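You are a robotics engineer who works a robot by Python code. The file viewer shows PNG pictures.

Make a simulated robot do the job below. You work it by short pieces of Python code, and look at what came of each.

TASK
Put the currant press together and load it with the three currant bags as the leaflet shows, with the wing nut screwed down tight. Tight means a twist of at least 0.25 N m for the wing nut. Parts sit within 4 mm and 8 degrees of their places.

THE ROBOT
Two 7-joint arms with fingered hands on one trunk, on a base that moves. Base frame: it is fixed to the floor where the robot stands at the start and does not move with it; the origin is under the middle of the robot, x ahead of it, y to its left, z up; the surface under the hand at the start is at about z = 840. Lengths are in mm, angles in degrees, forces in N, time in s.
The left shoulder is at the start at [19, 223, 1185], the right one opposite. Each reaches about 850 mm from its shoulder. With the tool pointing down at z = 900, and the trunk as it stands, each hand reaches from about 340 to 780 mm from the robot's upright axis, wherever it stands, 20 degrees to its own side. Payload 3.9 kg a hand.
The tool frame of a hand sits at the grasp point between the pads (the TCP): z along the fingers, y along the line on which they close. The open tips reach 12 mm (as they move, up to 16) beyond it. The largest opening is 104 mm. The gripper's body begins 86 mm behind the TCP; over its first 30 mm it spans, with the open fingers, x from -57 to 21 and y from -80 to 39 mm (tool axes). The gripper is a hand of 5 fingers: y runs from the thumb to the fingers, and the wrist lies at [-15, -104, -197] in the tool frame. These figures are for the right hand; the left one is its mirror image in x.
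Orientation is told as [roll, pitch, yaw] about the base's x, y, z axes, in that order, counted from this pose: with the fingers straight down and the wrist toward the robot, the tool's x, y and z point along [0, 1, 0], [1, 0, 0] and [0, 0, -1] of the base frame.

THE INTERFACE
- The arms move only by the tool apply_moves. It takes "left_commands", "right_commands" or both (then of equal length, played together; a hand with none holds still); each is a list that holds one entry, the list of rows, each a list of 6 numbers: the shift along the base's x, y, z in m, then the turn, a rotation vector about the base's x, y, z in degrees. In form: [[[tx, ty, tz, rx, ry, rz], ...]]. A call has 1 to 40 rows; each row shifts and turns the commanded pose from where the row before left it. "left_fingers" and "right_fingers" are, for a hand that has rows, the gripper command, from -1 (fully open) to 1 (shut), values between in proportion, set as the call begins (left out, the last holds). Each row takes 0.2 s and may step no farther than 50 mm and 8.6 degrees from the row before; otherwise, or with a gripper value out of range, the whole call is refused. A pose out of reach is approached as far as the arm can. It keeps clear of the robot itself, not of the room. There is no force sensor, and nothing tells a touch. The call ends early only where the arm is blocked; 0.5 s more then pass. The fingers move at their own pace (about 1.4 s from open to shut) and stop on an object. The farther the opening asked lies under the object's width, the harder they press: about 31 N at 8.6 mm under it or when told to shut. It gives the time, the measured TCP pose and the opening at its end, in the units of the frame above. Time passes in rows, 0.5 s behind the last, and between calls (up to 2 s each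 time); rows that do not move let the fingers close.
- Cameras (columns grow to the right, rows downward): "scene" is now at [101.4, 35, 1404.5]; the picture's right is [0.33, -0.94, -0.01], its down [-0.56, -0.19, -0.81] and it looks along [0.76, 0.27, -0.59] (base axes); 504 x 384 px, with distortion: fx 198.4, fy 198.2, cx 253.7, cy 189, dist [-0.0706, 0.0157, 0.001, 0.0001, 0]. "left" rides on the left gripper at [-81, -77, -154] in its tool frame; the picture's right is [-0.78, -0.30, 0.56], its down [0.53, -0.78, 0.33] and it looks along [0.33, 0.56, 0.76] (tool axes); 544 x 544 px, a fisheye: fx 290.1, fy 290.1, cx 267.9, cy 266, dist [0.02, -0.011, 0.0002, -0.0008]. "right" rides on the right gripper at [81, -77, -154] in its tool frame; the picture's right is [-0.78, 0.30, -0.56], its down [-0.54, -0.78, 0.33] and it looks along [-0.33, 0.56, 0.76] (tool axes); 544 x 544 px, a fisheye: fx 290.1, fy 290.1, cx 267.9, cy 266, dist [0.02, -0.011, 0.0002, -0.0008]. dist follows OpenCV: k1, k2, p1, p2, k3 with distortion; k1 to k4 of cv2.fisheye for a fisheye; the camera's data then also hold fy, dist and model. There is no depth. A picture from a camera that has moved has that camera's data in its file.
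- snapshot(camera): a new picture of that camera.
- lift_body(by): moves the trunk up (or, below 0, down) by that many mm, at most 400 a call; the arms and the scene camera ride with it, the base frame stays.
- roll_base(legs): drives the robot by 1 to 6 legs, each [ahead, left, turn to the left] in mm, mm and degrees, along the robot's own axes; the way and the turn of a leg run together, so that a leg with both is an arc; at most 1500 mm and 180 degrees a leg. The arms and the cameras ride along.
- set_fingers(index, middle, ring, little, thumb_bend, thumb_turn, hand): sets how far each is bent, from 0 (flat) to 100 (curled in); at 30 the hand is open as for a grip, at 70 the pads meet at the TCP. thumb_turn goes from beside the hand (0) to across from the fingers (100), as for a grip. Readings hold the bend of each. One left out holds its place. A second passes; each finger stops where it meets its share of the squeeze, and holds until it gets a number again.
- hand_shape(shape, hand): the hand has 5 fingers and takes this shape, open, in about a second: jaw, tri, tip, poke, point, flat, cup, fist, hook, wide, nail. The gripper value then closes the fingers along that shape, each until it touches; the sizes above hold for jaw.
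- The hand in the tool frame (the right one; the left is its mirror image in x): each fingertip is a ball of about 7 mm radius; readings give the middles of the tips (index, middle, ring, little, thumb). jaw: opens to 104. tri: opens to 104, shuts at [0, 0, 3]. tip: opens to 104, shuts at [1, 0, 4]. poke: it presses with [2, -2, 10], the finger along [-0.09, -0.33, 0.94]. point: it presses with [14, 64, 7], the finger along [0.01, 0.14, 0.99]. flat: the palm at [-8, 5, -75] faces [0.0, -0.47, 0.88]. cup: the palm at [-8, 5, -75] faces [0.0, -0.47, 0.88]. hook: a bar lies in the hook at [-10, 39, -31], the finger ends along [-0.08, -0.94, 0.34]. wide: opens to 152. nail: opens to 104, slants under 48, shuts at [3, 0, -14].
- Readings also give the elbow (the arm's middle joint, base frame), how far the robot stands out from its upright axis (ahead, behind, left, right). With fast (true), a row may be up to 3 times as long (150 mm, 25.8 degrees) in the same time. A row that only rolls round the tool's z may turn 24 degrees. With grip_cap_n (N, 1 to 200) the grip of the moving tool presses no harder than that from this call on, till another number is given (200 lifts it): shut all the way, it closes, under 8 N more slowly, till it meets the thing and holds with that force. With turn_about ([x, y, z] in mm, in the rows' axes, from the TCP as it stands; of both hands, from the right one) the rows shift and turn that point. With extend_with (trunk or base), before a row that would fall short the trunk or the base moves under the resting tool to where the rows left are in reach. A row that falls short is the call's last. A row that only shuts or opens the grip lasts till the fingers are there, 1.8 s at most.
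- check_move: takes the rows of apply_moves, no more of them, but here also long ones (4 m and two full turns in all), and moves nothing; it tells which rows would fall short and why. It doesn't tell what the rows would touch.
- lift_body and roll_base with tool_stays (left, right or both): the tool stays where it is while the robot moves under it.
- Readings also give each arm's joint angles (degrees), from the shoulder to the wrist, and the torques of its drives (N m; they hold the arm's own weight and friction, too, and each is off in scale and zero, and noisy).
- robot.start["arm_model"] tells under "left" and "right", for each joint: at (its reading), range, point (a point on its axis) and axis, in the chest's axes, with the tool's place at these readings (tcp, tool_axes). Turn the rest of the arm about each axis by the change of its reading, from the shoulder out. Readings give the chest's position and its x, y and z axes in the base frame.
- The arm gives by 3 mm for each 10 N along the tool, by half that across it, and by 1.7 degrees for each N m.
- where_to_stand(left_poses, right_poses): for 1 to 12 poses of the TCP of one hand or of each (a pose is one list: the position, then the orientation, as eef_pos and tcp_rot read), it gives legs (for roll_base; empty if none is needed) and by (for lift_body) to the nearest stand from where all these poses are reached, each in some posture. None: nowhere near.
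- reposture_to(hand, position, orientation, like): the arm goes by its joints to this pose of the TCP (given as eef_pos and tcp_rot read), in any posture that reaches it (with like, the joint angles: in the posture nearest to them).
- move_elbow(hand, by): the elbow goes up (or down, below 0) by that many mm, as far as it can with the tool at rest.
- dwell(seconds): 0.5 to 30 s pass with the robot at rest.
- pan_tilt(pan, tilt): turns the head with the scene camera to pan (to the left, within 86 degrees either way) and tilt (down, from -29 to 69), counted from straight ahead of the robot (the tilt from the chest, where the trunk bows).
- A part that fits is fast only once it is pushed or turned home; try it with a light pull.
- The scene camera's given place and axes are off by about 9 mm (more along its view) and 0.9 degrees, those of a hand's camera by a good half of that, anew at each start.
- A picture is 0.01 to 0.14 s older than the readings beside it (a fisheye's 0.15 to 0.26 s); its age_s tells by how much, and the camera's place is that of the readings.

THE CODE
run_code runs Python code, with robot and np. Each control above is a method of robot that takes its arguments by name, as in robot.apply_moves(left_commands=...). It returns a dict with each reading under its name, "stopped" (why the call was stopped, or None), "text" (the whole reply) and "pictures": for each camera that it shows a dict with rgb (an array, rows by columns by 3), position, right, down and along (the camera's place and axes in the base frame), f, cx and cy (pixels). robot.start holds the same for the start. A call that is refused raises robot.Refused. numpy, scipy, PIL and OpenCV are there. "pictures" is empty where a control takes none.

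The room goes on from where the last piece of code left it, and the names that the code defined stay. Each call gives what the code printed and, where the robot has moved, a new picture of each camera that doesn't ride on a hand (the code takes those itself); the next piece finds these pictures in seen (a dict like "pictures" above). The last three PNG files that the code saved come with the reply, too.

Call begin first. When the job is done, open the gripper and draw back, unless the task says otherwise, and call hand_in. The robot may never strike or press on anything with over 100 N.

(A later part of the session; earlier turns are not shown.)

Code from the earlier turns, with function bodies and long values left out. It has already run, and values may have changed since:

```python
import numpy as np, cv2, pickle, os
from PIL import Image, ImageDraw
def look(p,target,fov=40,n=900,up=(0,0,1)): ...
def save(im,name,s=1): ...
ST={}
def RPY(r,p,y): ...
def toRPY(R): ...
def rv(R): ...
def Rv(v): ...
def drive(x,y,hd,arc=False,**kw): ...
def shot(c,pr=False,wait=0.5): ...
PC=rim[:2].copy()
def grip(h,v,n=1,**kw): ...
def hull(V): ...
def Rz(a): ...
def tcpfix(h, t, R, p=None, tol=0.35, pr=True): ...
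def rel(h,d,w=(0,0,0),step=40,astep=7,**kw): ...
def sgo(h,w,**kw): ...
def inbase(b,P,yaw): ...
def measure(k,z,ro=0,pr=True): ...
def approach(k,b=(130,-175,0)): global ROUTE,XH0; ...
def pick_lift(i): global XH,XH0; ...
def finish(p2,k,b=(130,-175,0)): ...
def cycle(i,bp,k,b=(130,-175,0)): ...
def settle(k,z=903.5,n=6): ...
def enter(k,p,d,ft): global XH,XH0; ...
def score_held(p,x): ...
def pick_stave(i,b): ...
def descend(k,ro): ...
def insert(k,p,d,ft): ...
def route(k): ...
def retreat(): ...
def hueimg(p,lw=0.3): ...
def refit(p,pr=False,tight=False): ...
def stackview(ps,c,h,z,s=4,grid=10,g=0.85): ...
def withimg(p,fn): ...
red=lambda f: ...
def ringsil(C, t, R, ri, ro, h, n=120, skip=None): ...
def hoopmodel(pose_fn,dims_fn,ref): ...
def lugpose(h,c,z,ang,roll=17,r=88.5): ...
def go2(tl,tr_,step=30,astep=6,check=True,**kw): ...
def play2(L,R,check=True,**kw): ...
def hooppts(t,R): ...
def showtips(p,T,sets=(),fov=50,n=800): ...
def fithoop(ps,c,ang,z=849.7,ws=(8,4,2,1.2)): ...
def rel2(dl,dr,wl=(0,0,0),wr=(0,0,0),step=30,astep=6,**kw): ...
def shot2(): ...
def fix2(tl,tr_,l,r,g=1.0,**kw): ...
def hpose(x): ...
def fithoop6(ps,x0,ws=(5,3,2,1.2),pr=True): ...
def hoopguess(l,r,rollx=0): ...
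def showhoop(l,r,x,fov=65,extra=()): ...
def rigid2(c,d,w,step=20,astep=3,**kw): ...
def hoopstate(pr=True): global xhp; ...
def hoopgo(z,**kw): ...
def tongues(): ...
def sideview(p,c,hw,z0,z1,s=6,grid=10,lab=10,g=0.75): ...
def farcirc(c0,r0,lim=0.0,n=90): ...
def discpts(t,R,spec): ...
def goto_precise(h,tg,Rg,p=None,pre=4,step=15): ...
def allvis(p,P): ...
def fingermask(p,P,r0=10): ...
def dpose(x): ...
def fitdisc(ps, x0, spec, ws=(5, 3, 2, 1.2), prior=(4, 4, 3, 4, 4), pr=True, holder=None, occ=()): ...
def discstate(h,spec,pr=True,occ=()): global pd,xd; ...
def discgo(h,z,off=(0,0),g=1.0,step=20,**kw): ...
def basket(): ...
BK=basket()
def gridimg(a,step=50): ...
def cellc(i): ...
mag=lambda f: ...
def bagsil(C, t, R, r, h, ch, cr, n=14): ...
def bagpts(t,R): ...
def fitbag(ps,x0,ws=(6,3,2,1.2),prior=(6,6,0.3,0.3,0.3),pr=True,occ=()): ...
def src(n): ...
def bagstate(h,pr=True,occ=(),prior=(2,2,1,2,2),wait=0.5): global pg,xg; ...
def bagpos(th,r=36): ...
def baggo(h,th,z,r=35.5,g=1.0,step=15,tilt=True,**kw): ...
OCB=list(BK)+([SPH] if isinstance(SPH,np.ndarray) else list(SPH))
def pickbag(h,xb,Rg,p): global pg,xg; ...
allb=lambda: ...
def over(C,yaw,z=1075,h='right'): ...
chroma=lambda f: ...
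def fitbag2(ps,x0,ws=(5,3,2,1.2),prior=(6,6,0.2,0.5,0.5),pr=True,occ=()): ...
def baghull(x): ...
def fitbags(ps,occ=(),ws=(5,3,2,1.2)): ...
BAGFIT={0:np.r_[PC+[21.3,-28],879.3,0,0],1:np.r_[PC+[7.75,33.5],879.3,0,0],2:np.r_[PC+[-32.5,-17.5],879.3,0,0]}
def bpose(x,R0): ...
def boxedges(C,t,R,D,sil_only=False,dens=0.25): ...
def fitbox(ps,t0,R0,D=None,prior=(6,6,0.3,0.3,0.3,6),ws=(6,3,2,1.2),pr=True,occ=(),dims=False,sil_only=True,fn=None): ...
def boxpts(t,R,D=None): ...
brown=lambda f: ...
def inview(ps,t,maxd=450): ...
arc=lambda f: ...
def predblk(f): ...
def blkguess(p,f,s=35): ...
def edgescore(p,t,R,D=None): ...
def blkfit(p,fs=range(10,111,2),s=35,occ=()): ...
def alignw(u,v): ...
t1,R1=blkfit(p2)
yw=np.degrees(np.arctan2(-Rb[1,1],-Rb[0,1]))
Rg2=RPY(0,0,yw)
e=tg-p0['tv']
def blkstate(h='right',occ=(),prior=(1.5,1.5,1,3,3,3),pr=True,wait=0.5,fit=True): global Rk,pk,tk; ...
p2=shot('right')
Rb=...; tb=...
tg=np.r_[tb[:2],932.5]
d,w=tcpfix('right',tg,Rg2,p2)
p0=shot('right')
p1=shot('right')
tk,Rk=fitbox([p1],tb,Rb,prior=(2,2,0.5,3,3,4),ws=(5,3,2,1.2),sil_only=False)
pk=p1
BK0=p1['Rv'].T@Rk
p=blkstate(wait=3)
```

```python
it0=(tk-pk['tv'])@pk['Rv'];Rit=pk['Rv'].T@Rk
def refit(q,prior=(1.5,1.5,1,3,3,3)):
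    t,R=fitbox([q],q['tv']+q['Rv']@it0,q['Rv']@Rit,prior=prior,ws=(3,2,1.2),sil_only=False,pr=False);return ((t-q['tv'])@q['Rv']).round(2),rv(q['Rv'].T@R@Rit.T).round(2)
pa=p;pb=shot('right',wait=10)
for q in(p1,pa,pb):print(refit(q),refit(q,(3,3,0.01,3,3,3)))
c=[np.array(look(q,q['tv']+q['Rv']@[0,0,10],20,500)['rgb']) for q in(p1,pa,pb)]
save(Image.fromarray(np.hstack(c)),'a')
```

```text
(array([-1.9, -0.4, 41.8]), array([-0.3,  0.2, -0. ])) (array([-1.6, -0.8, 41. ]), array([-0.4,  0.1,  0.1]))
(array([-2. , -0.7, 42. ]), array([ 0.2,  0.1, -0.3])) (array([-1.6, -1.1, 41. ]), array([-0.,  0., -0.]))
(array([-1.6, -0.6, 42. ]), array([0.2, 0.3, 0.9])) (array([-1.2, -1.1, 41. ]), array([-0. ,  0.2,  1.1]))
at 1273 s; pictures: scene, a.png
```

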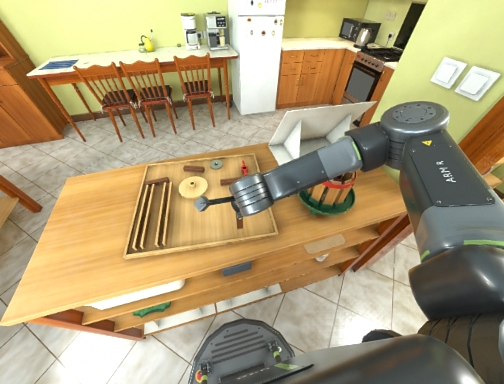

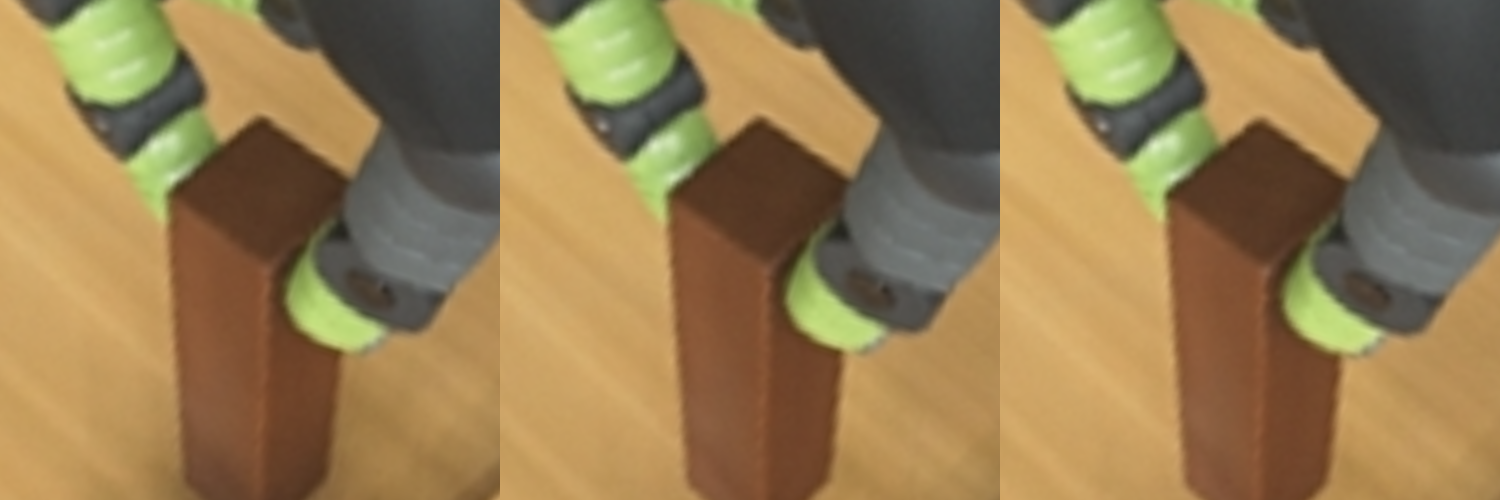

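```python
it0=np.array([-1.0,-1.4,40.0]);Rit=pk['Rv'].T@Rk
print(Rit.round(3))
def sdist(P,H):
    return (P@H[:,:3].T+H[:,3]).max(1)
def handballs(tp):
    th_=tp[4];ip=th_+[0,-9,-19];mp=np.array([0,-27+0.45*th_[1],-50]);a=tp[0];b=a+[0,11,-13];c=np.array([a[0]+2,27+0.6*a[1],-36])
    caps=[(th_,ip,7.5,10),(ip,mp,11,14),(mp,np.array([0,-28,-90]),16,20),(a,b,7,9),(b,c,9,10),(c,np.array([a[0]+4,30,-80]),10,12),(np.array([-14,10,-38]),np.array([-40,10,-38]),9,9),(np.array([-14,28,-40]),np.array([-40,28,-40]),10,10),(np.array([10,-20,-85]),np.array([10,25,-85]),14,14)]
    P=[];r=[]
    for a,b,r0,r1 in caps:
        for s in np.linspace(0,1,7):P.append(a+s*(b-a));r.append(r0+s*(r1-r0))
    return np.array(P),np.array(r)
HB=handballs(np.array([[0,14,4.5],[0,0,0],[0,0,0],[0,0,0],[0,-17,3]]))
def dstave(P): return np.min([sdist(P,H) for H in BK],0)
def dspin(P): return np.hypot(np.maximum(np.hypot(*(P[:,:2]-PC).T)-6.75,0),np.maximum(P[:,2]-1043,0))
def dbag(P,k):
    t,R=dpose(BAGFIT[k]);Q=(P-t)@R;r=np.hypot(Q[:,0],Q[:,1])
    return np.max([r-20.6,Q[:,2]-81.2,(r-20.6)*0.806+(Q[:,2]-75.2)*0.59],0)
BP=boxpts(np.zeros(3),np.eye(3),(90,20,20))
def clr(T,R):
    B=T+(it0+BP@Rit.T)@R.T;F=T+HB[0]@R.T
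    return dict(bs=dstave(B).min(),b0=dbag(B,0).min(),b1=dbag(B,1).min(),b2=dbag(B,2).min(),bsp=(np.hypot(*(B[:,:2]-PC).T)-11.5).min(),fs=(dstave(F)-HB[1]).min(),fsp=(dspin(F)-HB[1]).min(),h=B[:,2].min()-879.3)
from scipy.optimize import minimize
def pz(x): return np.array(x[:3]),Rv([x[3],x[4],0])@RPY(0,0,x[5])
MG=dict(bs=1.8,b0=2,b1=2,b2=2,bsp=2,fs=2,fsp=4)
def cost(x):
    c=clr(*pz(x));return c['h']+sum(20*max(0,MG[k]-c[k])**2 for k in MG)+0.03*(x[3]**2+x[4]**2)
for y0 in(-60,-35,-12,10,30):
    x0=np.r_[PC+44*Rz(257.4)[:2,0],1005,0,0,y0]
    r=minimize(lambda z:cost(np.r_[z,y0]),x0[:5],method='Nelder-Mead',options=dict(maxiter=1500,initial_simplex=x0[:5]+np.vstack([np.zeros(5),3*np.eye(5)])))
    x=np.r_[r.x,y0];print(x,{k:round(v,1) for k,v in clr(*pz(x)).items()})
```

```text
[[ 0. -0.  1.]
 [ 0. -1. -0.]
 [ 1.  0. -0.]]
[ 597.9 -411.9 1007.9   -6.3   -1.5  -60. ] {'bs': np.float64(2.1), 'b0': np.float64(2.2), 'b1': np.float64(41.9), 'b2': np.float64(2.2), 'bsp': np.float64(10.7), 'fs': np.float64(2.0), 'fsp': np.float64(5.7), 'h': np.float64(42.6)}
[ 595.  -416.6 1007.1   -3.    -1.5  -35. ] {'bs': np.float64(1.8), 'b0': np.float64(2.0), 'b1': np.float64(47.1), 'b2': np.float64(2.0), 'bsp': np.float64(19.6), 'fs': np.float64(2.0), 'fsp': np.float64(23.4), 'h': np.float64(42.1)}
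[ 596.9 -419.8 1002.6   -2.3   -0.3  -12. ] {'bs': np.float64(1.8), 'b0': np.float64(2.0), 'b1': np.float64(52.9), 'b2': np.float64(2.0), 'bsp': np.float64(24.5), 'fs': np.float64(2.0), 'fsp': np.float64(33.5), 'h': np.float64(37.9)}
[ 602.9 -420.7 1004.5    0.1    4.7   10. ] {'bs': np.float64(1.8), 'b0': np.float64(2.0), 'b1': np.float64(49.2), 'b2': np.float64(2.0), 'bsp': np.float64(22.6), 'fs': np.float64(1.9), 'fsp': np.float64(29.6), 'h': np.float64(39.6)}
[ 603.4 -412.6  997.7   -3.6    6.3   30. ] {'bs': np.float64(2.5), 'b0': np.float64(2.0), 'b1': np.float64(42.1), 'b2': np.float64(2.0), 'bsp': np.float64(13.1), 'fs': np.float64(2.0), 'fsp': np.float64(15.1), 'h': np.float64(32.9)}
at 1273 s; pictures: none, as the robot has not moved
```

```python
sv=BAGFIT[2].copy()
MG=dict(bs=1.8,b0=1,b1=2,b2=0,bsp=2,fs=2,fsp=4)
for thb in(207.9,203,198,190.4):
    BAGFIT[2]=np.r_[bagpos(thb,37.3),879.3,0,0]
    for y0 in(-75,-60,-45,-30,-15,20,35):
        x0=np.r_[PC+42*Rz((thb+307)/2)[:2,0],1000,0,0,y0]
        def c2(z):
            c=clr(*pz(np.r_[z,y0]));return c['h']+sum(20*max(0,MG[k]-c[k])**2 for k in MG)+0.06*(z[3]**2+z[4]**2)+3*max(0,c['b2'])
        r=minimize(c2,x0[:5],method='Nelder-Mead',options=dict(maxiter=500,initial_simplex=x0[:5]+np.vstack([np.zeros(5),3*np.eye(5)])))
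        x=np.r_[r.x,y0];T,R=pz(x);B=T+(it0+BP@Rit.T)@R.T;B=B[B[:,2]<B[:,2].min()+5];j=dbag(B,2).argmin();n=BAGFIT[2][:2]-B[j,:2]
        print(thb,x,{k:float(round(v,1)) for k,v in clr(T,R).items() if k in('h','b2','fsp','fs')},'outward angle %.0f'%(np.degrees(np.arctan2(n[1],n[0]))-(thb-90)))
BAGFIT[2]=sv
```

```text
207.9 [ 593.4 -411.6 1009.2   -7.5   -4.8  -75. ] {'b2': -0.0, 'fs': 2.0, 'fsp': 4.0, 'h': 43.7} outward angle 6
207.9 [ 597.9 -411.  1006.5   -4.7   -0.9  -60. ] {'b2': -0.0, 'fs': 2.0, 'fsp': 5.4, 'h': 41.4} outward angle 1
207.9 [ 592.9 -411.2 1002.9   -3.3   -1.9  -45. ] {'b2': -0.0, 'fs': 2.0, 'fsp': 18.2, 'h': 38.0} outward angle 19
207.9 [ 594.2 -415.8 1002.    -3.6   -1.4  -30. ] {'b2': 0.0, 'fs': 2.0, 'fsp': 25.2, 'h': 37.0} outward angle 24
207.9 [ 595.6 -418.3  999.5   -1.9   -0.7  -15. ] {'b2': -0.0, 'fs': 2.0, 'fsp': 32.2, 'h': 34.8} outward angle 15
207.9 [ 603.8 -412.   997.2   -2.1    3.5   20. ] {'b2': -0.0, 'fs': 2.0, 'fsp': 18.8, 'h': 32.5} outward angle 6
207.9 [ 598.2 -408.   998.2   -6.3    3.    35. ] {'b2': -0.0, 'fs': 2.0, 'fsp': 4.0, 'h': 33.2} outward angle 8
203 [ 593.  -409.7 1007.6   -6.1   -4.3  -75. ] {'b2': -0.0, 'fs': 2.0, 'fsp': 4.0, 'h': 42.1} outward angle 12
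203 [ 595.9 -408.9 1004.6   -4.4   -1.1  -60. ] {'b2': -0.0, 'fs': 2.0, 'fsp': 7.1, 'h': 39.5} outward angle 5
203 [ 595.3 -405.8  980.6   -9.     3.1  -45. ] {'b2': -0.0, 'fs': 2.0, 'fsp': 5.2, 'h': 15.4} outward angle 29
203 [ 590.9 -414.9  993.5   -3.1   -3.3  -30. ] {'b2': 0.0, 'fs': 2.0, 'fsp': 28.0, 'h': 28.5} outward angle 28
203 [ 596.1 -417.5  997.8   -1.5    3.2  -15. ] {'b2': -0.0, 'fs': 2.0, 'fsp': 28.7, 'h': 33.0} outward angle 9
203 [ 601.9 -408.5  991.4   -3.4    4.4   20. ] {'b2': -0.0, 'fs': 2.0, 'fsp': 14.7, 'h': 26.5} outward angle 6
203 [ 599.6 -409.   998.3   -2.7    5.3   35. ] {'b2': -0.0, 'fs': 2.0, 'fsp': 7.5, 'h': 33.3} outward angle 14
198 [ 592.7 -407.8 1006.    -5.1   -3.9  -75. ] {'b2': -0.0, 'fs': 2.0, 'fsp': 4.0, 'h': 40.5} outward angle 18
198 [ 593.9 -407.1 1003.    -4.    -0.1  -60. ] {'b2': -0.0, 'fs': 2.0, 'fsp': 8.3, 'h': 37.9} outward angle 11
198 [ 592.  -405.7  975.6   -4.2   -1.7  -45. ] {'b2': -0.0, 'fs': 2.0, 'fsp': 6.4, 'h': 10.5} outward angle 27
198 [ 591.4 -411.9  982.3   -3.2   -2.3  -30. ] {'b2': 0.0, 'fs': 2.2, 'fsp': 16.7, 'h': 17.2} outward angle 32
198 [ 595.6 -410.3  973.6   -4.8    0.4  -15. ] {'b2': -0.0, 'fs': 2.0, 'fsp': 4.9, 'h': 8.7} outward angle 23
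198 [ 598.7 -407.1  997.2   -2.4    3.4   20. ] {'b2': -0.0, 'fs': 2.0, 'fsp': 11.9, 'h': 32.4} outward angle 9
198 [ 597.2 -407.6 1002.    -1.1    3.8   35. ] {'b2': -0.0, 'fs': 2.0, 'fsp': 4.8, 'h': 37.0} outward angle 14
190.4 [ 587.3 -407.  1006.7   -3.6   -2.2  -75. ] {'b2': -0.0, 'fs': 2.0, 'fsp': 8.6, 'h': 41.5} outward angle 9
190.4 [ 595.4 -404.1  999.3   -1.4    1.7  -60. ] {'b2': -0.0, 'fs': 2.0, 'fsp': 4.9, 'h': 34.7} outward angle 21
190.4 [ 595.5 -398.1  990.8   -5.2    2.8  -45. ] {'b2': -0.0, 'fs': 8.3, 'fsp': 9.0, 'h': 25.8} outward angle 34
190.4 [ 596.3 -397.9  975.6   -1.6    0.2  -30. ] {'b2': -0.1, 'fs': 3.4, 'fsp': 4.1, 'h': 11.0} outward angle 54
190.4 [ 590.8 -410.4  996.2    0.3   -0.6  -15. ] {'b2': 0.0, 'fs': 2.0, 'fsp': 24.4, 'h': 31.7} outward angle 31
190.4 [ 598.9 -404.9  991.6   -0.8    4.7   20. ] {'b2': -0.0, 'fs': 2.0, 'fsp': 10.2, 'h': 26.7} outward angle 14
190.4 [ 593.1 -409.2 1010.6    1.3    4.6   35. ] {'b2': -0.0, 'fs': 2.0, 'fsp': 3.9, 'h': 45.4} outward angle 24
at 1273 s; pictures: none, as the robot has not moved
```

```python
b=ST['robot x, y, heading']
sgo('right',[(np.array([545,-22,1140.]),RPY(0,0,-20)),inbase(b,(440,-130,1145),-60)],step=25,astep=5)
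drive(120,-200,0)
MG=dict(bs=2.2,b0=2.5,b1=2,b2=2.5,bsp=2,fs=2.5,fsp=5)
x0=np.array([597.9,-411.9,1007.9,-6.3,-1.5])
r=minimize(lambda z:cost(np.r_[z,-60]),x0,method='Nelder-Mead',options=dict(maxiter=800,initial_simplex=x0+np.vstack([np.zeros(5),2*np.eye(5)])))
XP=np.r_[r.x,-60];TP,RP=pz(XP);print(XP,{k:float(round(v,1)) for k,v in clr(TP,RP).items()})
ax=RP@Rit[:,0]
for s in(0,10,20,30,40,50,70,90,110):print(s,{k:float(round(v,1)) for k,v in clr(TP+[0,0,s],RP).items()})
```

```text
base [ 119.  -199.1   -0.3] stop None
[ 598.4 -412.2 1009.4   -6.    -0.8  -60. ] {'bs': 2.2, 'b0': 2.5, 'b1': 42.2, 'b2': 2.5, 'bsp': 10.9, 'fs': 2.5, 'fsp': 5.0, 'h': 44.1}
0 {'bs': 2.2, 'b0': 2.5, 'b1': 42.2, 'b2': 2.5, 'bsp': 10.9, 'fs': 2.5, 'fsp': 5.0, 'h': 44.1}
10 {'bs': 2.2, 'b0': 2.6, 'b1': 43.0, 'b2': 3.3, 'bsp': 10.9, 'fs': 7.2, 'fsp': 5.4, 'h': 54.1}
20 {'bs': 2.2, 'b0': 2.6, 'b1': 44.1, 'b2': 4.2, 'bsp': 10.9, 'fs': 17.2, 'fsp': 6.5, 'h': 64.1}
30 {'bs': 2.2, 'b0': 2.6, 'b1': 44.9, 'b2': 5.3, 'bsp': 10.9, 'fs': 26.5, 'fsp': 9.1, 'h': 74.1}
40 {'bs': 2.2, 'b0': 8.0, 'b1': 45.8, 'b2': 9.9, 'bsp': 10.9, 'fs': 35.2, 'fsp': 12.3, 'h': 84.1}
50 {'bs': 2.2, 'b0': 13.9, 'b1': 48.7, 'b2': 15.7, 'bsp': 10.9, 'fs': 45.2, 'fsp': 16.2, 'h': 94.1}
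70 {'bs': 2.2, 'b0': 33.0, 'b1': 60.4, 'b2': 33.2, 'bsp': 10.9, 'fs': 65.2, 'fsp': 30.3, 'h': 114.1}
90 {'bs': 12.9, 'b0': 53.0, 'b1': 72.1, 'b2': 53.2, 'bsp': 10.9, 'fs': 85.2, 'fsp': 48.2, 'h': 134.1}
110 {'bs': 31.4, 'b0': 73.0, 'b1': 83.7, 'b2': 73.2, 'bsp': 10.9, 'fs': 105.2, 'fsp': 67.1, 'h': 154.1}
at 1279 s; pictures: scene
```

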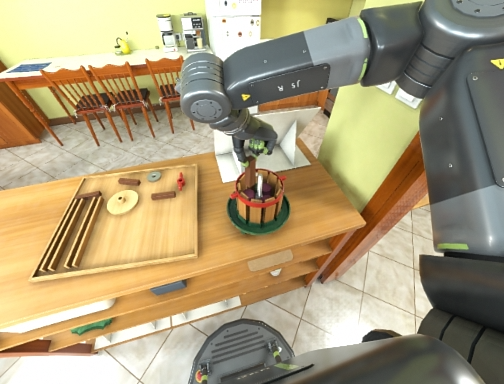

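```python
inw=-Rz(257)[:,0]
sgo('right',[(TP+[0,0,135],RP)],step=20,astep=4)
def blkit(p,occ=(),pr=True,prior=(1,1,0.01,2,2,2)):
    global it0,Rit
    t,R=fitbox([p],p['tv']+p['Rv']@it0,p['Rv']@Rit,prior=prior,ws=(4,3,2,1.2),sil_only=False,occ=occ,pr=pr)
    i=(t-p['tv'])@p['Rv'];Ri=p['Rv'].T@R
    print('  in tool',i,'rot',rv(Ri@Rit.T));return i,Ri
p=shot('right');it0,Rit=blkit(p)
d,w=tcpfix('right',TP+[0,0,48]+inw*2.5,RP,p);rel('right',d,w,step=15)
p=shot('right');i_,R_=blkit(p,OCB)
print(p['tv'],{k:float(round(v,1)) for k,v in clr(p['tv'],p['Rv']).items()})
def showblk(p,fov=50,n=800,z=960): return showtips(p,np.r_[(p['tv'][:2]+PC)/2,z],allb()+[(boxpts(p['tv']+p['Rv']@it0,p['Rv']@Rit),(255,255,0))],fov=fov,n=n)
save(showblk(p,z=990),'a')
```

```text
fit [ 595.88 -413.63 1103.61   -0.02    0.22   -1.6 ] n 67 med 0.21 inl 0.94
  in tool [-0.6 -1.8 39.9] rot [ 0.2 -0.4  1.6]
fix [  2.27   1.08 -86.14] [-0.19  0.07  0.17]
fit [ 596.85 -413.02 1016.24    1.16    0.47   -0.01] n 43 med 0.27 inl 0.91
  in tool [-0.5 -2.6 39.9] rot [ 1.2  0.2 -0. ]
[ 598.  -410.8 1056.1] {'bs': 3.8, 'b0': 11.7, 'b1': 45.6, 'b2': 12.3, 'bsp': 8.9, 'fs': 41.9, 'fsp': 13.9, 'h': 90.8}
at 1284 s; pictures: scene, a.png
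```

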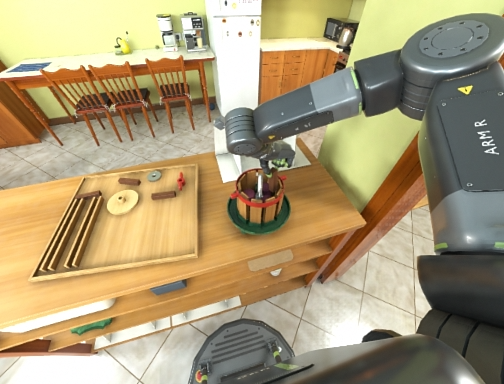

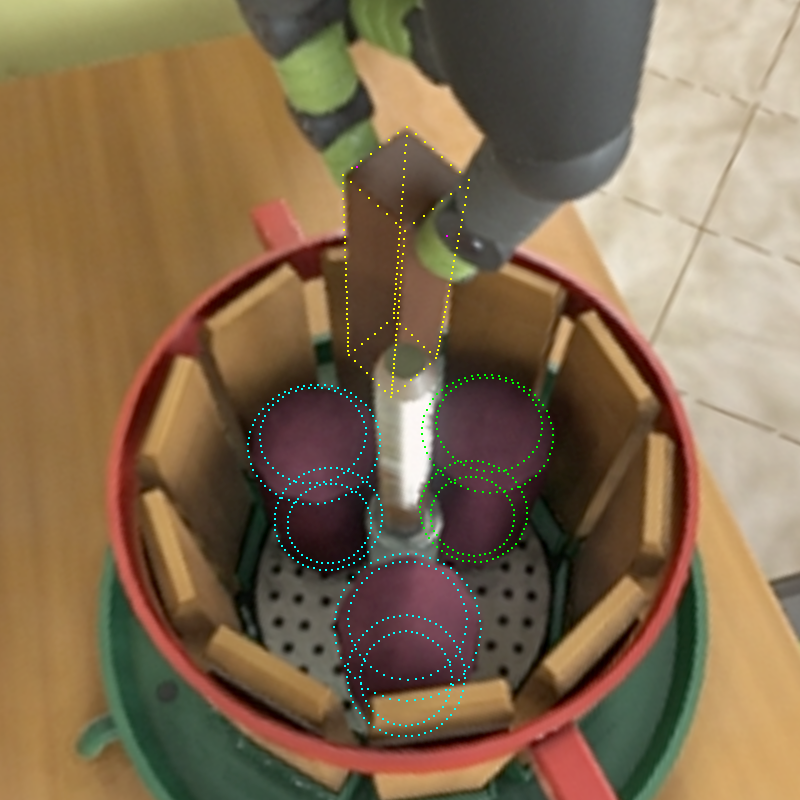

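```python
def cl(p): print(p['tv'],{k:float(round(v,1)) for k,v in clr(p['tv'],p['Rv']).items() if k not in('bsp',)},'tips',p['tips'][[0,4]].round(0).tolist())
for dz,o in((28,1.0),(12,0.5),(0,0)):
    d,w=tcpfix('right',TP+[0,0,dz]+inw*o,RP,p,pr=False);rel('right',d*[0.7,0.7,1],w*0.5,step=7)
    p=shot('right');cl(p)
i_,R_=blkit(p,OCB)
save(showblk(p),'a')
```

```text
[ 598.5 -411.5 1037.6] {'bs': 3.2, 'b0': 2.2, 'b1': 43.9, 'b2': 3.9, 'fs': 25.5, 'fsp': 7.9, 'h': 72.3} tips [[-0.0, 13.0, 5.0], [-0.0, -15.0, 3.0]]
[ 597.4 -412.8 1022.4] {'bs': 1.7, 'b0': 3.8, 'b1': 43.7, 'b2': 3.1, 'fs': 10.3, 'fsp': 6.9, 'h': 57.1} tips [[-0.0, 13.0, 5.0], [-0.0, -15.0, 3.0]]
[ 599.4 -411.3 1009. ] {'bs': 3.5, 'b0': 1.2, 'b1': 40.7, 'b2': 1.7, 'fs': 2.9, 'fsp': 3.8, 'h': 43.7} tips [[-0.0, 13.0, 5.0], [-0.0, -15.0, 3.0]]
fit [ 598.36 -415.06  969.1     2.24   -1.      0.09] n 16 med 0.23 inl 0.88
  in tool [-1.1 -1.3 40. ] rot [1.4 2.  0. ]
at 1288 s; pictures: scene, a.png
```

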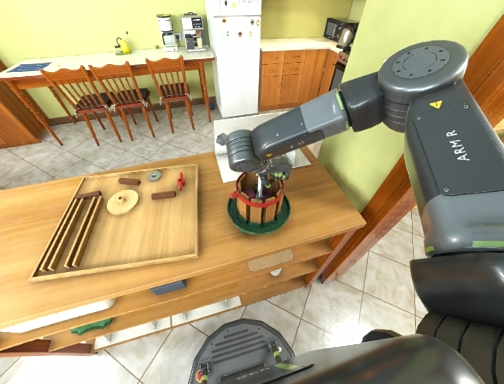

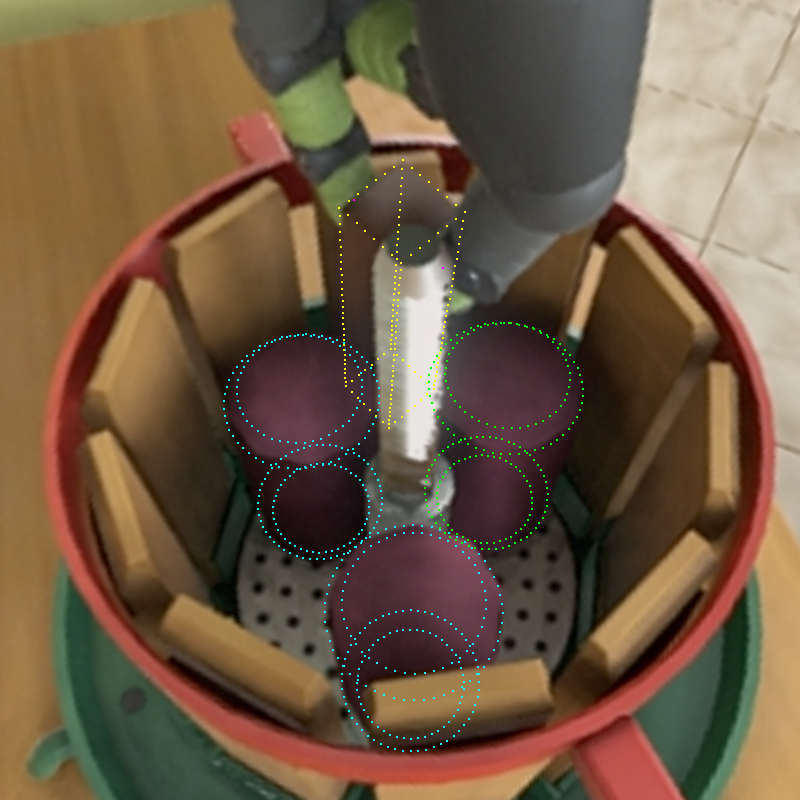

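```python
def pen(T,R,k):
    B=T+(it0+BP@Rit.T)@R.T;lo=B[:,2].min();d=dbag(B,k)
    return round(float(d[B[:,2]<lo+4].min()),1),round(float(d[(B[:,2]>950)&(B[:,2]<956)].min()),1)
T,R=p['tv'],p['Rv'];print(pen(T,R,2),pen(T,R,0))
T2,R2=T+[-2.0,-0.5,-1],Rv([5.5,1.0,0])@R
print(pen(T2,R2,2),pen(T2,R2,0),{k:float(round(v,1)) for k,v in clr(T2,R2).items()})
pa=p
rel('right',T2-T,rv(R2@R.T),astep=1)
p=shot('right');cl(p);print(pen(p['tv'],p['Rv'],2))
def bagnow(p,k,prior=(5,5,0.2,4,4)):
    oc=OCB+[baghull(BAGFIT[j]) for j in range(3) if j!=k]+[hull(boxpts(p['tv']+p['Rv']@it0,p['Rv']@Rit,(90,22,22)))]
    x=fitbag2([p],BAGFIT[k],occ=oc,ws=(8,6,4,2,1.2),prior=prior);t,R=dpose(x);print('  bottom moved',(t-BAGFIT[k][:3])[:2],'top moved',(t+R[:,2]*78-BAGFIT[k][:3])[:2]);return x
x=bagnow(p,2)
save(Image.fromarray(np.hstack([np.array(showblk(pa,40,700,940)),np.array(showblk(p,40,700,940))])),'a')
```

```text
(4.3, 1.7) (1.3, 1.2)
(-3.8, -4.1) (0.6, 0.5) {'bs': 10.5, 'b0': 0.5, 'b1': 37.8, 'b2': -4.1, 'bsp': 10.5, 'fs': 0.9, 'fsp': 6.4, 'h': 43.6}
[ 597.5 -411.5 1007.6] {'bs': 10.8, 'b0': 0.0, 'b1': 37.4, 'b2': -4.1, 'fs': 1.3, 'fsp': 6.2, 'h': 43.2} tips [[-0.0, 13.0, 5.0], [-0.0, -15.0, 3.0]]
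(-3.7, -4.1)
fit [ 572.83 -392.21  879.36   -0.79   -3.41] n 18 med 0.31 inl 0.83
  bottom moved [0.7 1.4] top moved [-3.9  2.5]
at 1290 s; pictures: scene, a.png
```

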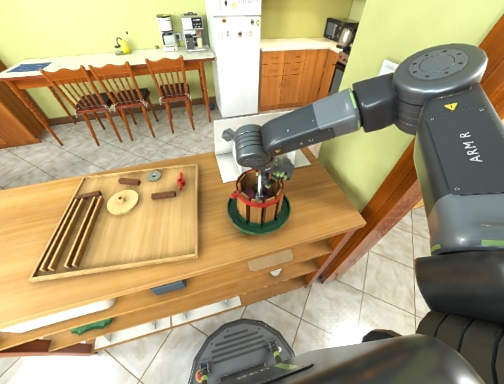

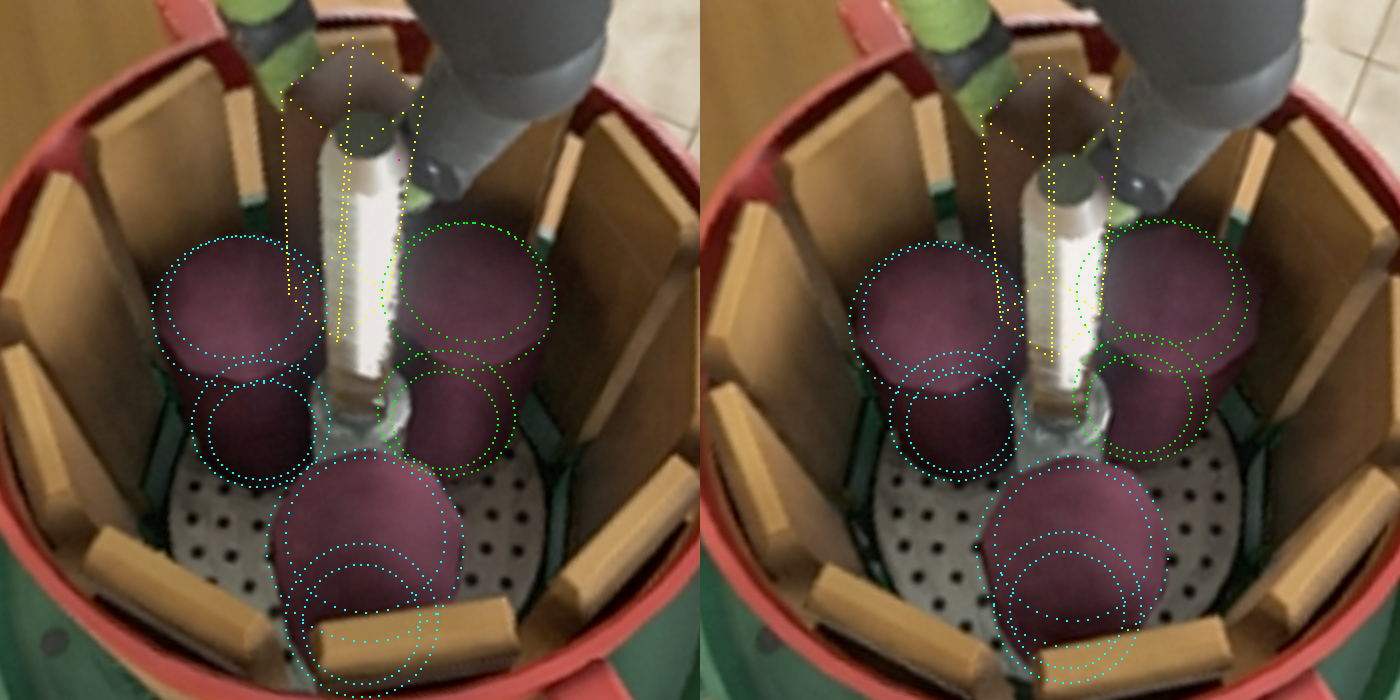

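```python
BP=np.vstack([boxpts(np.zeros(3),np.eye(3),(90,20,20))]+[boxpts(np.array([s,0,0]),np.eye(3),(0.1,19,19)) for s in(0,10,20,30)])
def plan(x0,yaw,z,pb,pr=True):
    def c2(v):
        T,R=pz(np.r_[v[:2],z,v[2:],yaw]);c=clr(T,R);b,t_=pen(T,R,2)
        B=T+(it0+BP@Rit.T)@R.T;d=dbag(B,2);b=d[B[:,2]<B[:,2].min()+4].min();t_=d[(B[:,2]>945)&(B[:,2]<956)].min()
        mg=dict(bs=1.8,b0=-1,bsp=2,fs=2,fsp=4)
        return sum(20*max(0,mg[k]-c[k])**2 for k in mg)+0.05*(v[2]**2+v[3]**2)+2*(b-pb)**2+1*max(0,b-1.5-t_)**2+0.01*((v[:2]-x0[:2])**2).sum()
    v0=np.r_[x0[:2],x0[3:5]];r=minimize(c2,v0,method='Nelder-Mead',options=dict(maxiter=400,initial_simplex=v0+np.vstack([np.zeros(4),2*np.eye(4)])))
    x=np.r_[r.x[:2],z,r.x[2:],yaw];T,R=pz(x)
    if pr:print(x,'cost %.1f'%r.fun,{k:float(round(v,1)) for k,v in clr(T,R).items() if k not in('b1',)},pen(T,R,2))
    return x
xc=np.r_[p['tv'],toRPY(p['Rv'])]
for yaw in(-60,-50,-42,-35):
    x=xc.copy()
    for z in(1003,997,991,985):x=plan(x,yaw,z,-5)
```

```text
[ 595.2 -406.7 1003.    -3.4   -0.9  -60. ] cost 1.0 {'bs': 11.5, 'b0': 0.3, 'b2': -6.8, 'bsp': 6.4, 'fs': 2.0, 'fsp': 7.3, 'h': 38.1} (-5.0, -6.8)
[ 597.  -405.   997.    -4.3    0.2  -60. ] cost 1.5 {'bs': 11.9, 'b0': -1.0, 'b2': -7.3, 'bsp': 3.9, 'fs': 2.0, 'fsp': 4.0, 'h': 31.9} (-5.2, -7.2)
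[ 596.4 -404.   991.    -4.8   -0.2  -60. ] cost 3.4 {'bs': 12.1, 'b0': -1.0, 'b2': -8.3, 'bsp': 3.4, 'fs': 2.0, 'fsp': 4.0, 'h': 25.8} (-5.4, -8.2)
[ 595.8 -403.1  985.    -5.1   -0.6  -60. ] cost 6.8 {'bs': 12.5, 'b0': -1.0, 'b2': -9.3, 'bsp': 2.9, 'fs': 2.0, 'fsp': 4.0, 'h': 19.8} (-5.6, -8.7)
[ 596.3 -408.3 1003.    -1.     0.2  -50. ] cost 0.2 {'bs': 12.9, 'b0': -1.0, 'b2': -5.4, 'bsp': 8.4, 'fs': 2.0, 'fsp': 11.2, 'h': 38.5} (-5.0, -5.3)
[ 595.8 -407.3  997.    -1.6   -0.2  -50. ] cost 0.1 {'bs': 13.0, 'b0': -1.0, 'b2': -6.0, 'bsp': 7.9, 'fs': 2.0, 'fsp': 10.4, 'h': 32.4} (-5.0, -6.0)
[ 595.7 -406.5  991.    -2.1   -0.2  -50. ] cost 0.2 {'bs': 13.0, 'b0': -1.0, 'b2': -6.6, 'bsp': 7.2, 'fs': 2.0, 'fsp': 9.1, 'h': 26.3} (-5.0, -6.6)
[ 593.4 -405.8  985.    -4.9    1.2  -50. ] cost 1.7 {'bs': 9.1, 'b0': 2.1, 'b2': -7.3, 'bsp': 7.8, 'fs': 2.0, 'fsp': 8.4, 'h': 19.8} (-5.2, -7.1)
[ 596.  -409.9 1003.     0.4    0.4  -42. ] cost 0.1 {'bs': 12.5, 'b0': -0.8, 'b2': -5.0, 'bsp': 11.0, 'fs': 2.8, 'fsp': 16.0, 'h': 38.6} (-5.0, -4.3)
[ 595.5 -409.5  997.     0.1    0.1  -42. ] cost 0.0 {'bs': 13.0, 'b0': -0.6, 'b2': -5.0, 'bsp': 11.0, 'fs': 2.3, 'fsp': 15.2, 'h': 32.7} (-5.0, -3.7)
[ 595.1 -408.4  991.    -0.3   -0.3  -42. ] cost 0.0 {'bs': 13.7, 'b0': -0.7, 'b2': -5.2, 'bsp': 10.5, 'fs': 2.0, 'fsp': 14.4, 'h': 26.7} (-5.0, -5.2)
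[ 594.3 -405.9  985.    -1.7   -1.1  -42. ] cost 0.3 {'bs': 14.1, 'b0': -1.0, 'b2': -6.4, 'bsp': 9.1, 'fs': 2.0, 'fsp': 13.9, 'h': 20.3} (-5.0, -6.2)
[ 595.6 -410.2 1003.     0.4    0.6  -35. ] cost 0.1 {'bs': 12.4, 'b0': -0.2, 'b2': -5.0, 'bsp': 13.1, 'fs': 4.5, 'fsp': 19.5, 'h': 38.6} (-5.0, -4.2)
[ 594.9 -409.8  997.     0.1    0.2  -35. ] cost 0.0 {'bs': 12.7, 'b0': 0.1, 'b2': -5.0, 'bsp': 13.1, 'fs': 3.2, 'fsp': 19.4, 'h': 32.7} (-5.0, -2.6)
[ 594.6 -408.5  991.    -0.3   -0.3  -35. ] cost 0.0 {'bs': 13.6, 'b0': -0.1, 'b2': -5.2, 'bsp': 12.3, 'fs': 2.0, 'fsp': 18.2, 'h': 26.7} (-5.0, -5.2)
[ 594.8 -406.9  985.    -0.6   -0.7  -35. ] cost 0.1 {'bs': 14.9, 'b0': -0.8, 'b2': -5.6, 'bsp': 10.8, 'fs': 2.0, 'fsp': 16.6, 'h': 20.6} (-5.0, -3.9)
at 1290 s; pictures: none, as the robot has not moved
```

```python
PS=[]
for x in([596.0,-409.0,1003,-0.3,0.3,-48],[595.5,-408.3,997,-0.7,0,-45],[595.2,-407.3,991,-1,-0.3,-45]):
    T2,R2=pz(np.array(x,float));d,w=tcpfix('right',T2,R2,p,pr=False);rel('right',d*[0.8,0.8,1],w,step=2.5,astep=3)
    p=shot('right');cl(p);print(pen(p['tv'],p['Rv'],2));xx=bagnow(p,2);PS.append(p)
i_,R_=blkit(p,OCB+[baghull(BAGFIT[j]) for j in range(3)])
save(Image.fromarray(np.hstack([np.array(showblk(q,42,600,945)) for q in PS])),'a')
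```

```text
[ 596.1 -409.4 1003.3] {'bs': 12.7, 'b0': -0.5, 'b1': 36.4, 'b2': -5.3, 'fs': 1.4, 'fsp': 12.5, 'h': 38.9} tips [[-0.0, 13.0, 5.0], [-0.0, -15.0, 3.0]]
(-5.3, -4.9)
fit [ 570.71 -391.5   879.36   -0.19   -2.09] n 23 med 0.22 inl 0.87
  bottom moved [-1.4  2.1] top moved [-4.3  2.3]
[ 596.2 -408.2  997.4] {'bs': 13.2, 'b0': -1.4, 'b1': 35.7, 'b2': -4.5, 'fs': 2.9, 'fsp': 12.8, 'h': 32.9} tips [[-0.0, 13.0, 5.0], [-0.0, -15.0, 3.0]]
(-4.5, -4.5)
fit [ 571.48 -390.58  879.36   -0.1    -2.27] n 27 med 0.35 inl 0.74
  bottom moved [-0.6  3. ] top moved [-3.7  3.2]
[ 595.9 -408.   990.7] {'bs': 13.3, 'b0': -1.1, 'b1': 35.5, 'b2': -5.1, 'fs': 1.5, 'fsp': 11.6, 'h': 26.3} tips [[-0.0, 13.0, 5.0], [-0.0, -15.0, 3.0]]
(-4.8, -5.1)
fit [ 572.05 -390.81  879.36   -0.83   -2.64] n 20 med 0.16 inl 0.85
  bottom moved [-0.1  2.8] top moved [-3.7  3.9]
fit [ 593.8  -408.21  950.76    0.44    1.18   -1.06] n 19 med 0.19 inl 0.89
  in tool [-1.2 -1.8 40. ] rot [ 1.2 -0.5  1. ]
at 1295 s; pictures: scene, a.png
```

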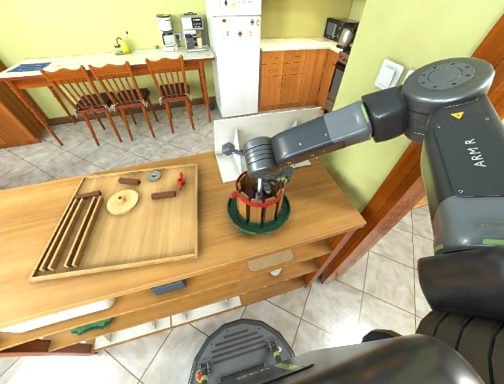

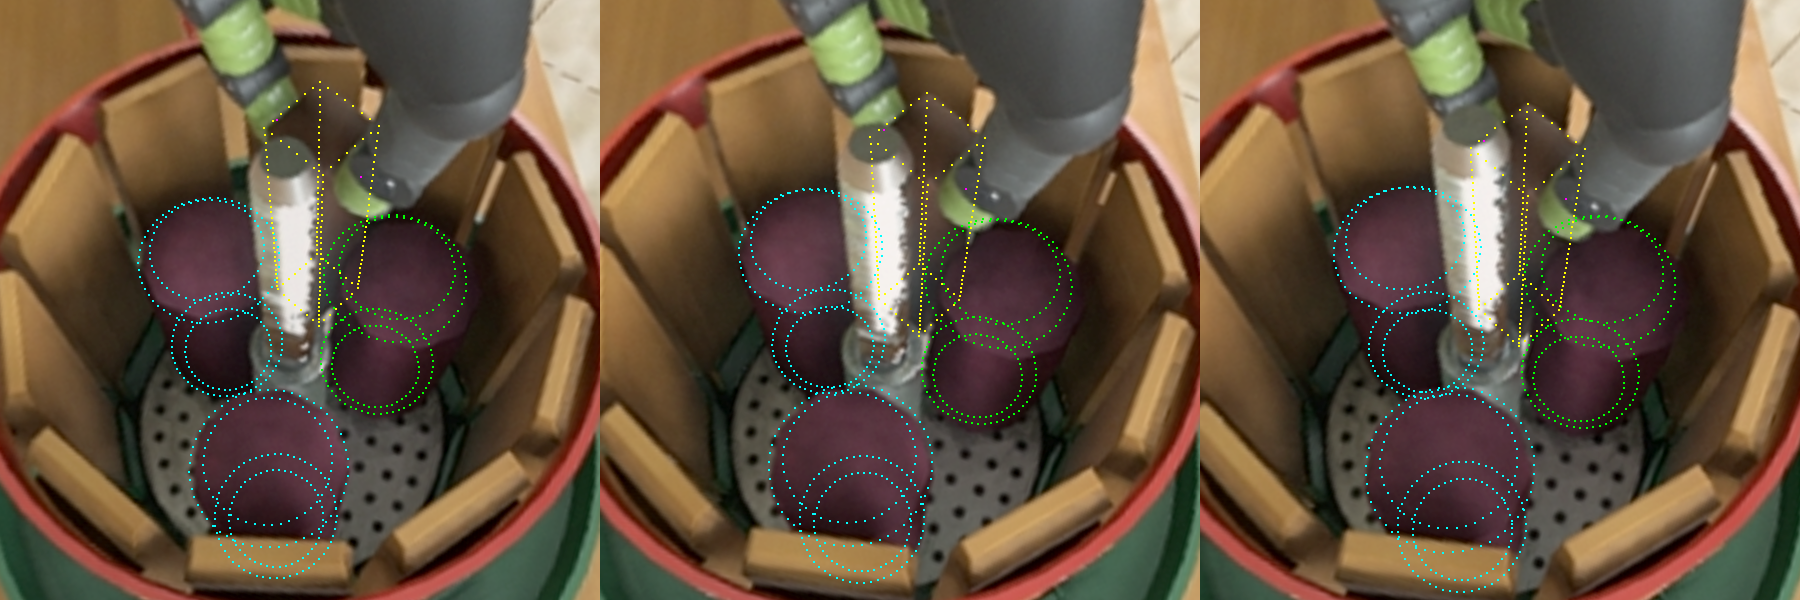

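```python
sv=BAGFIT[2].copy()
xc=np.r_[p['tv'],toRPY(p['Rv'])];PLN=[]
for yb in(-388,-385,-382.3):
    BAGFIT[2]=np.r_[570.0,yb,879.3,0,0]
    for yaw,z in((-45,991),(-55,991),(-62,995),(-70,1000)):
        x=plan(xc,yaw,z,-0.5)
        T,R=pz(x);B=T+(it0+BP@Rit.T)@R.T;B=B[B[:,2]<B[:,2].min()+5];j=dbag(B,2).argmin();n=BAGFIT[2][:2]-B[j,:2];print('      normal %.0f'%np.degrees(np.arctan2(n[1],n[0])))
BAGFIT[2]=sv
```

```text
[ 595.1 -407.2  991.    -0.3   -0.4  -45. ] cost 0.0 {'bs': 14.9, 'b0': -0.8, 'b2': -0.5, 'bsp': 9.0, 'fs': 2.0, 'fsp': 12.8, 'h': 26.7} (-0.5, -0.3)
      normal 134
[ 596.1 -405.   991.    -2.8    0.3  -55. ] cost 0.5 {'bs': 13.6, 'b0': -1.0, 'b2': -2.2, 'bsp': 4.9, 'fs': 2.0, 'fsp': 5.8, 'h': 26.1} (-0.6, -2.2)
      normal 121
[ 596.4 -404.2  995.    -3.7   -0.4  -62. ] cost 1.4 {'bs': 13.7, 'b0': -1.0, 'b2': -2.9, 'bsp': 3.4, 'fs': 2.0, 'fsp': 4.0, 'h': 30.0} (-0.7, -2.9)
      normal 127
[ 594.1 -403.1 1000.    -4.1   -3.   -70. ] cost 4.0 {'bs': 15.0, 'b0': -1.0, 'b2': -3.8, 'bsp': 3.2, 'fs': 2.0, 'fsp': 4.0, 'h': 34.8} (-0.9, -3.8)
      normal 138
[ 594.5 -406.   991.     0.1    0.1  -45. ] cost 0.1 {'bs': 16.3, 'b0': 0.0, 'b2': -0.5, 'bsp': 8.5, 'fs': 2.0, 'fsp': 12.8, 'h': 26.7} (-0.5, 0.2)
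      normal 137
[ 595.6 -404.4  991.    -1.2   -0.   -55. ] cost 0.2 {'bs': 16.6, 'b0': -1.0, 'b2': -1.3, 'bsp': 4.8, 'fs': 2.0, 'fsp': 6.7, 'h': 26.5} (-0.5, -1.3)
      normal 121
[ 596.  -403.7  995.    -2.3   -0.3  -62. ] cost 0.5 {'bs': 16.1, 'b0': -1.0, 'b2': -1.9, 'bsp': 3.3, 'fs': 2.0, 'fsp': 4.4, 'h': 30.3} (-0.5, -1.9)
      normal 126
[ 594.  -402.9 1000.    -2.8   -2.6  -70. ] cost 1.8 {'bs': 17.0, 'b0': -1.0, 'b2': -3.0, 'bsp': 3.1, 'fs': 2.0, 'fsp': 4.0, 'h': 34.9} (-0.7, -3.0)
      normal 134
[ 593.8 -405.6  991.     0.7    0.6  -45. ] cost 0.1 {'bs': 16.5, 'b0': 1.0, 'b2': -0.5, 'bsp': 8.5, 'fs': 2.3, 'fsp': 13.1, 'h': 26.6} (-0.5, 0.8)
      normal 131
[ 593.9 -403.9  991.    -0.4   -0.3  -55. ] cost 0.2 {'bs': 18.1, 'b0': 0.5, 'b2': -0.6, 'bsp': 5.6, 'fs': 2.0, 'fsp': 8.7, 'h': 26.7} (-0.5, -0.6)
      normal 124
[ 594.7 -403.3  995.    -1.2   -0.6  -62. ] cost 0.3 {'bs': 18.0, 'b0': -0.3, 'b2': -1.4, 'bsp': 3.7, 'fs': 2.0, 'fsp': 5.8, 'h': 30.5} (-0.5, -1.4)
      normal 122
[ 593.8 -402.7 1000.    -2.    -1.8  -70. ] cost 0.7 {'bs': 18.2, 'b0': -0.2, 'b2': -2.2, 'bsp': 3.1, 'fs': 2.0, 'fsp': 4.0, 'h': 35.1} (-0.6, -2.2)
      normal 129
at 1295 s; pictures: none, as the robot has not moved
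```

```python
PS=[]
for x in([594.8,-405.2,991,-0.8,0,-50],[593.3,-404.0,991,0,0,-54]):
    T2,R2=pz(np.array(x,float));d,w=tcpfix('right',T2,R2,p,pr=False);rel('right',d*[0.9,0.9,1],w,step=1.5,astep=2)
    p=shot('right');cl(p);print(pen(p['tv'],p['Rv'],2));xx=bagnow(p,2);PS.append(p)
    BAGFIT[2]=np.r_[xx[:3],xx[3:]]
i_,R_=blkit(p,OCB+[baghull(BAGFIT[j]) for j in range(3)])
save(Image.fromarray(np.hstack([np.array(showblk(q,42,700,945)) for q in PS])),'a')
```

```text
[ 594.6 -405.8  989.9] {'bs': 15.7, 'b0': -0.2, 'b1': 33.3, 'b2': -8.7, 'fs': 1.1, 'fsp': 10.3, 'h': 25.5} tips [[-0.0, 13.0, 5.0], [-0.0, -15.0, 3.0]]
(-8.0, -8.7)
fit [ 570.85 -388.91  879.35   -1.33   -2.6 ] n 22 med 0.32 inl 0.91
  bottom moved [-1.3  4.7] top moved [-4.8  6.5]
[ 592.8 -404.4  990.2] {'bs': 17.4, 'b0': 1.7, 'b1': 32.2, 'b2': -5.5, 'fs': 1.1, 'fsp': 10.0, 'h': 25.9} tips [[-0.0, 13.0, 5.0], [-0.0, -15.0, 3.0]]
(-5.5, -3.7)
fit [ 570.01 -387.26  879.35   -3.7    -3.7 ] n 26 med 0.29 inl 0.88
  bottom moved [-0.8  1.6] top moved [-5.9  6.7]
fit [ 592.98 -404.86  950.29    1.48    0.08   -1.51] n 18 med 0.32 inl 0.94
  in tool [ 0.   0.3 40. ] rot [1.2 0.8 1.5]
at 1298 s; pictures: scene, a.png
```

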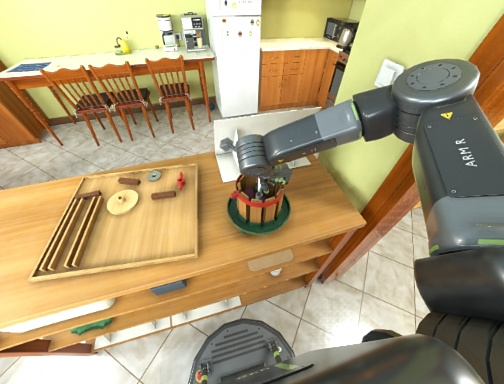

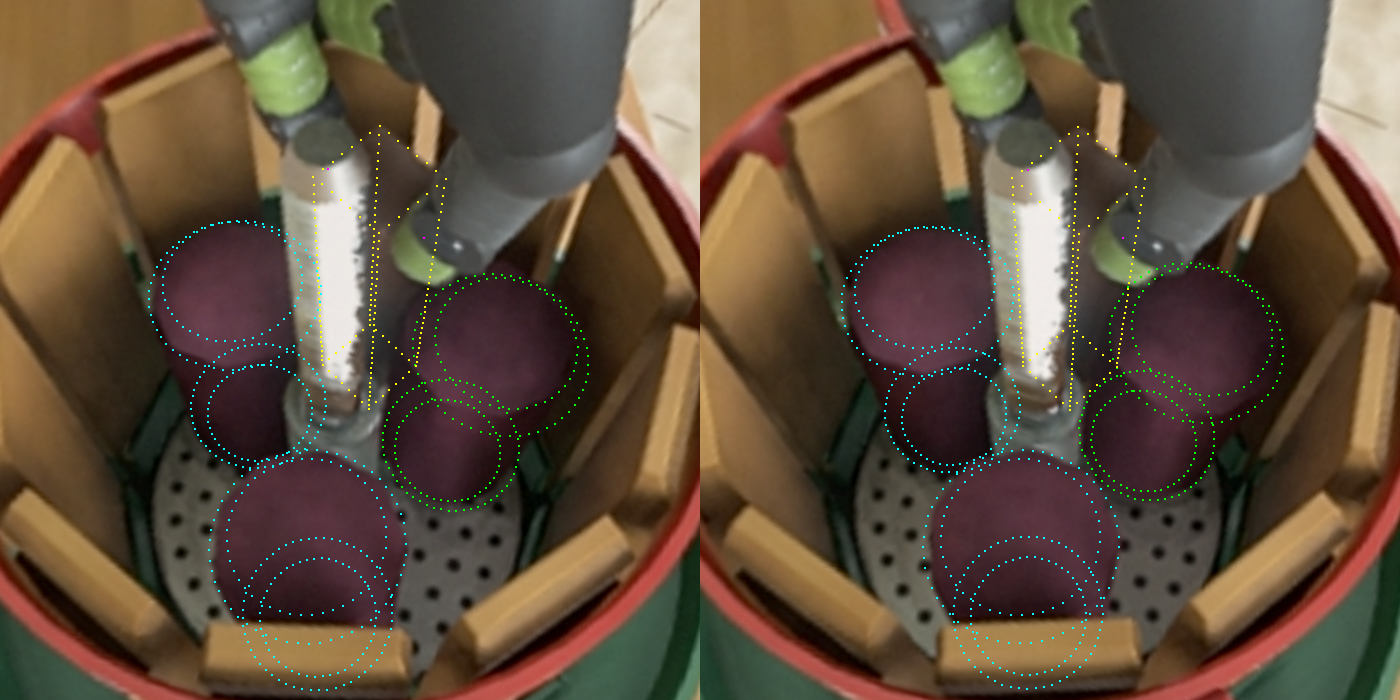

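```python
T2,R2=pz(np.array([595.3,-406.5,991,-1,0,-45.]));d,w=tcpfix('right',T2,R2,p,pr=False);rel('right',d,w,step=1.5,astep=3)
p=shot('right',wait=1);cl(p);BAGFIT[2][3:]=0;xx=bagnow(p,2);x0_=bagnow(p,0)
i_,R_=blkit(p,OCB+[baghull(BAGFIT[j]) for j in range(3)])
BAGFIT[2]=xx
print(pen(p['tv'],p['Rv'],2))
save(showblk(p,42,800,945),'a')
```

```text
[ 595.5 -405.9  993.3] {'bs': 15.2, 'b0': -1.0, 'b1': 33.8, 'b2': 2.2, 'fs': 3.6, 'fsp': 12.0, 'h': 28.9} tips [[-0.0, 13.0, 5.0], [-0.0, -15.0, 3.0]]
fit [ 571.04 -386.76  879.36    0.71   -1.47] n 28 med 0.34 inl 0.82
  bottom moved [1.  0.5] top moved [-1.  -0.5]
fit [ 627.66 -403.46  879.32    1.39    1.09] n 20 med 0.3 inl 0.85
  bottom moved [-0.2  1.8] top moved [ 1.3 -0.1]
fit [ 593.89 -406.01  953.37    0.16    0.26   -1.88] n 20 med 0.25 inl 1.0
  in tool [-0.7 -1.5 40. ] rot [ 0.3 -0.1  1.9]
(-0.5, -0.0)
at 1300 s; pictures: scene, a.png
```

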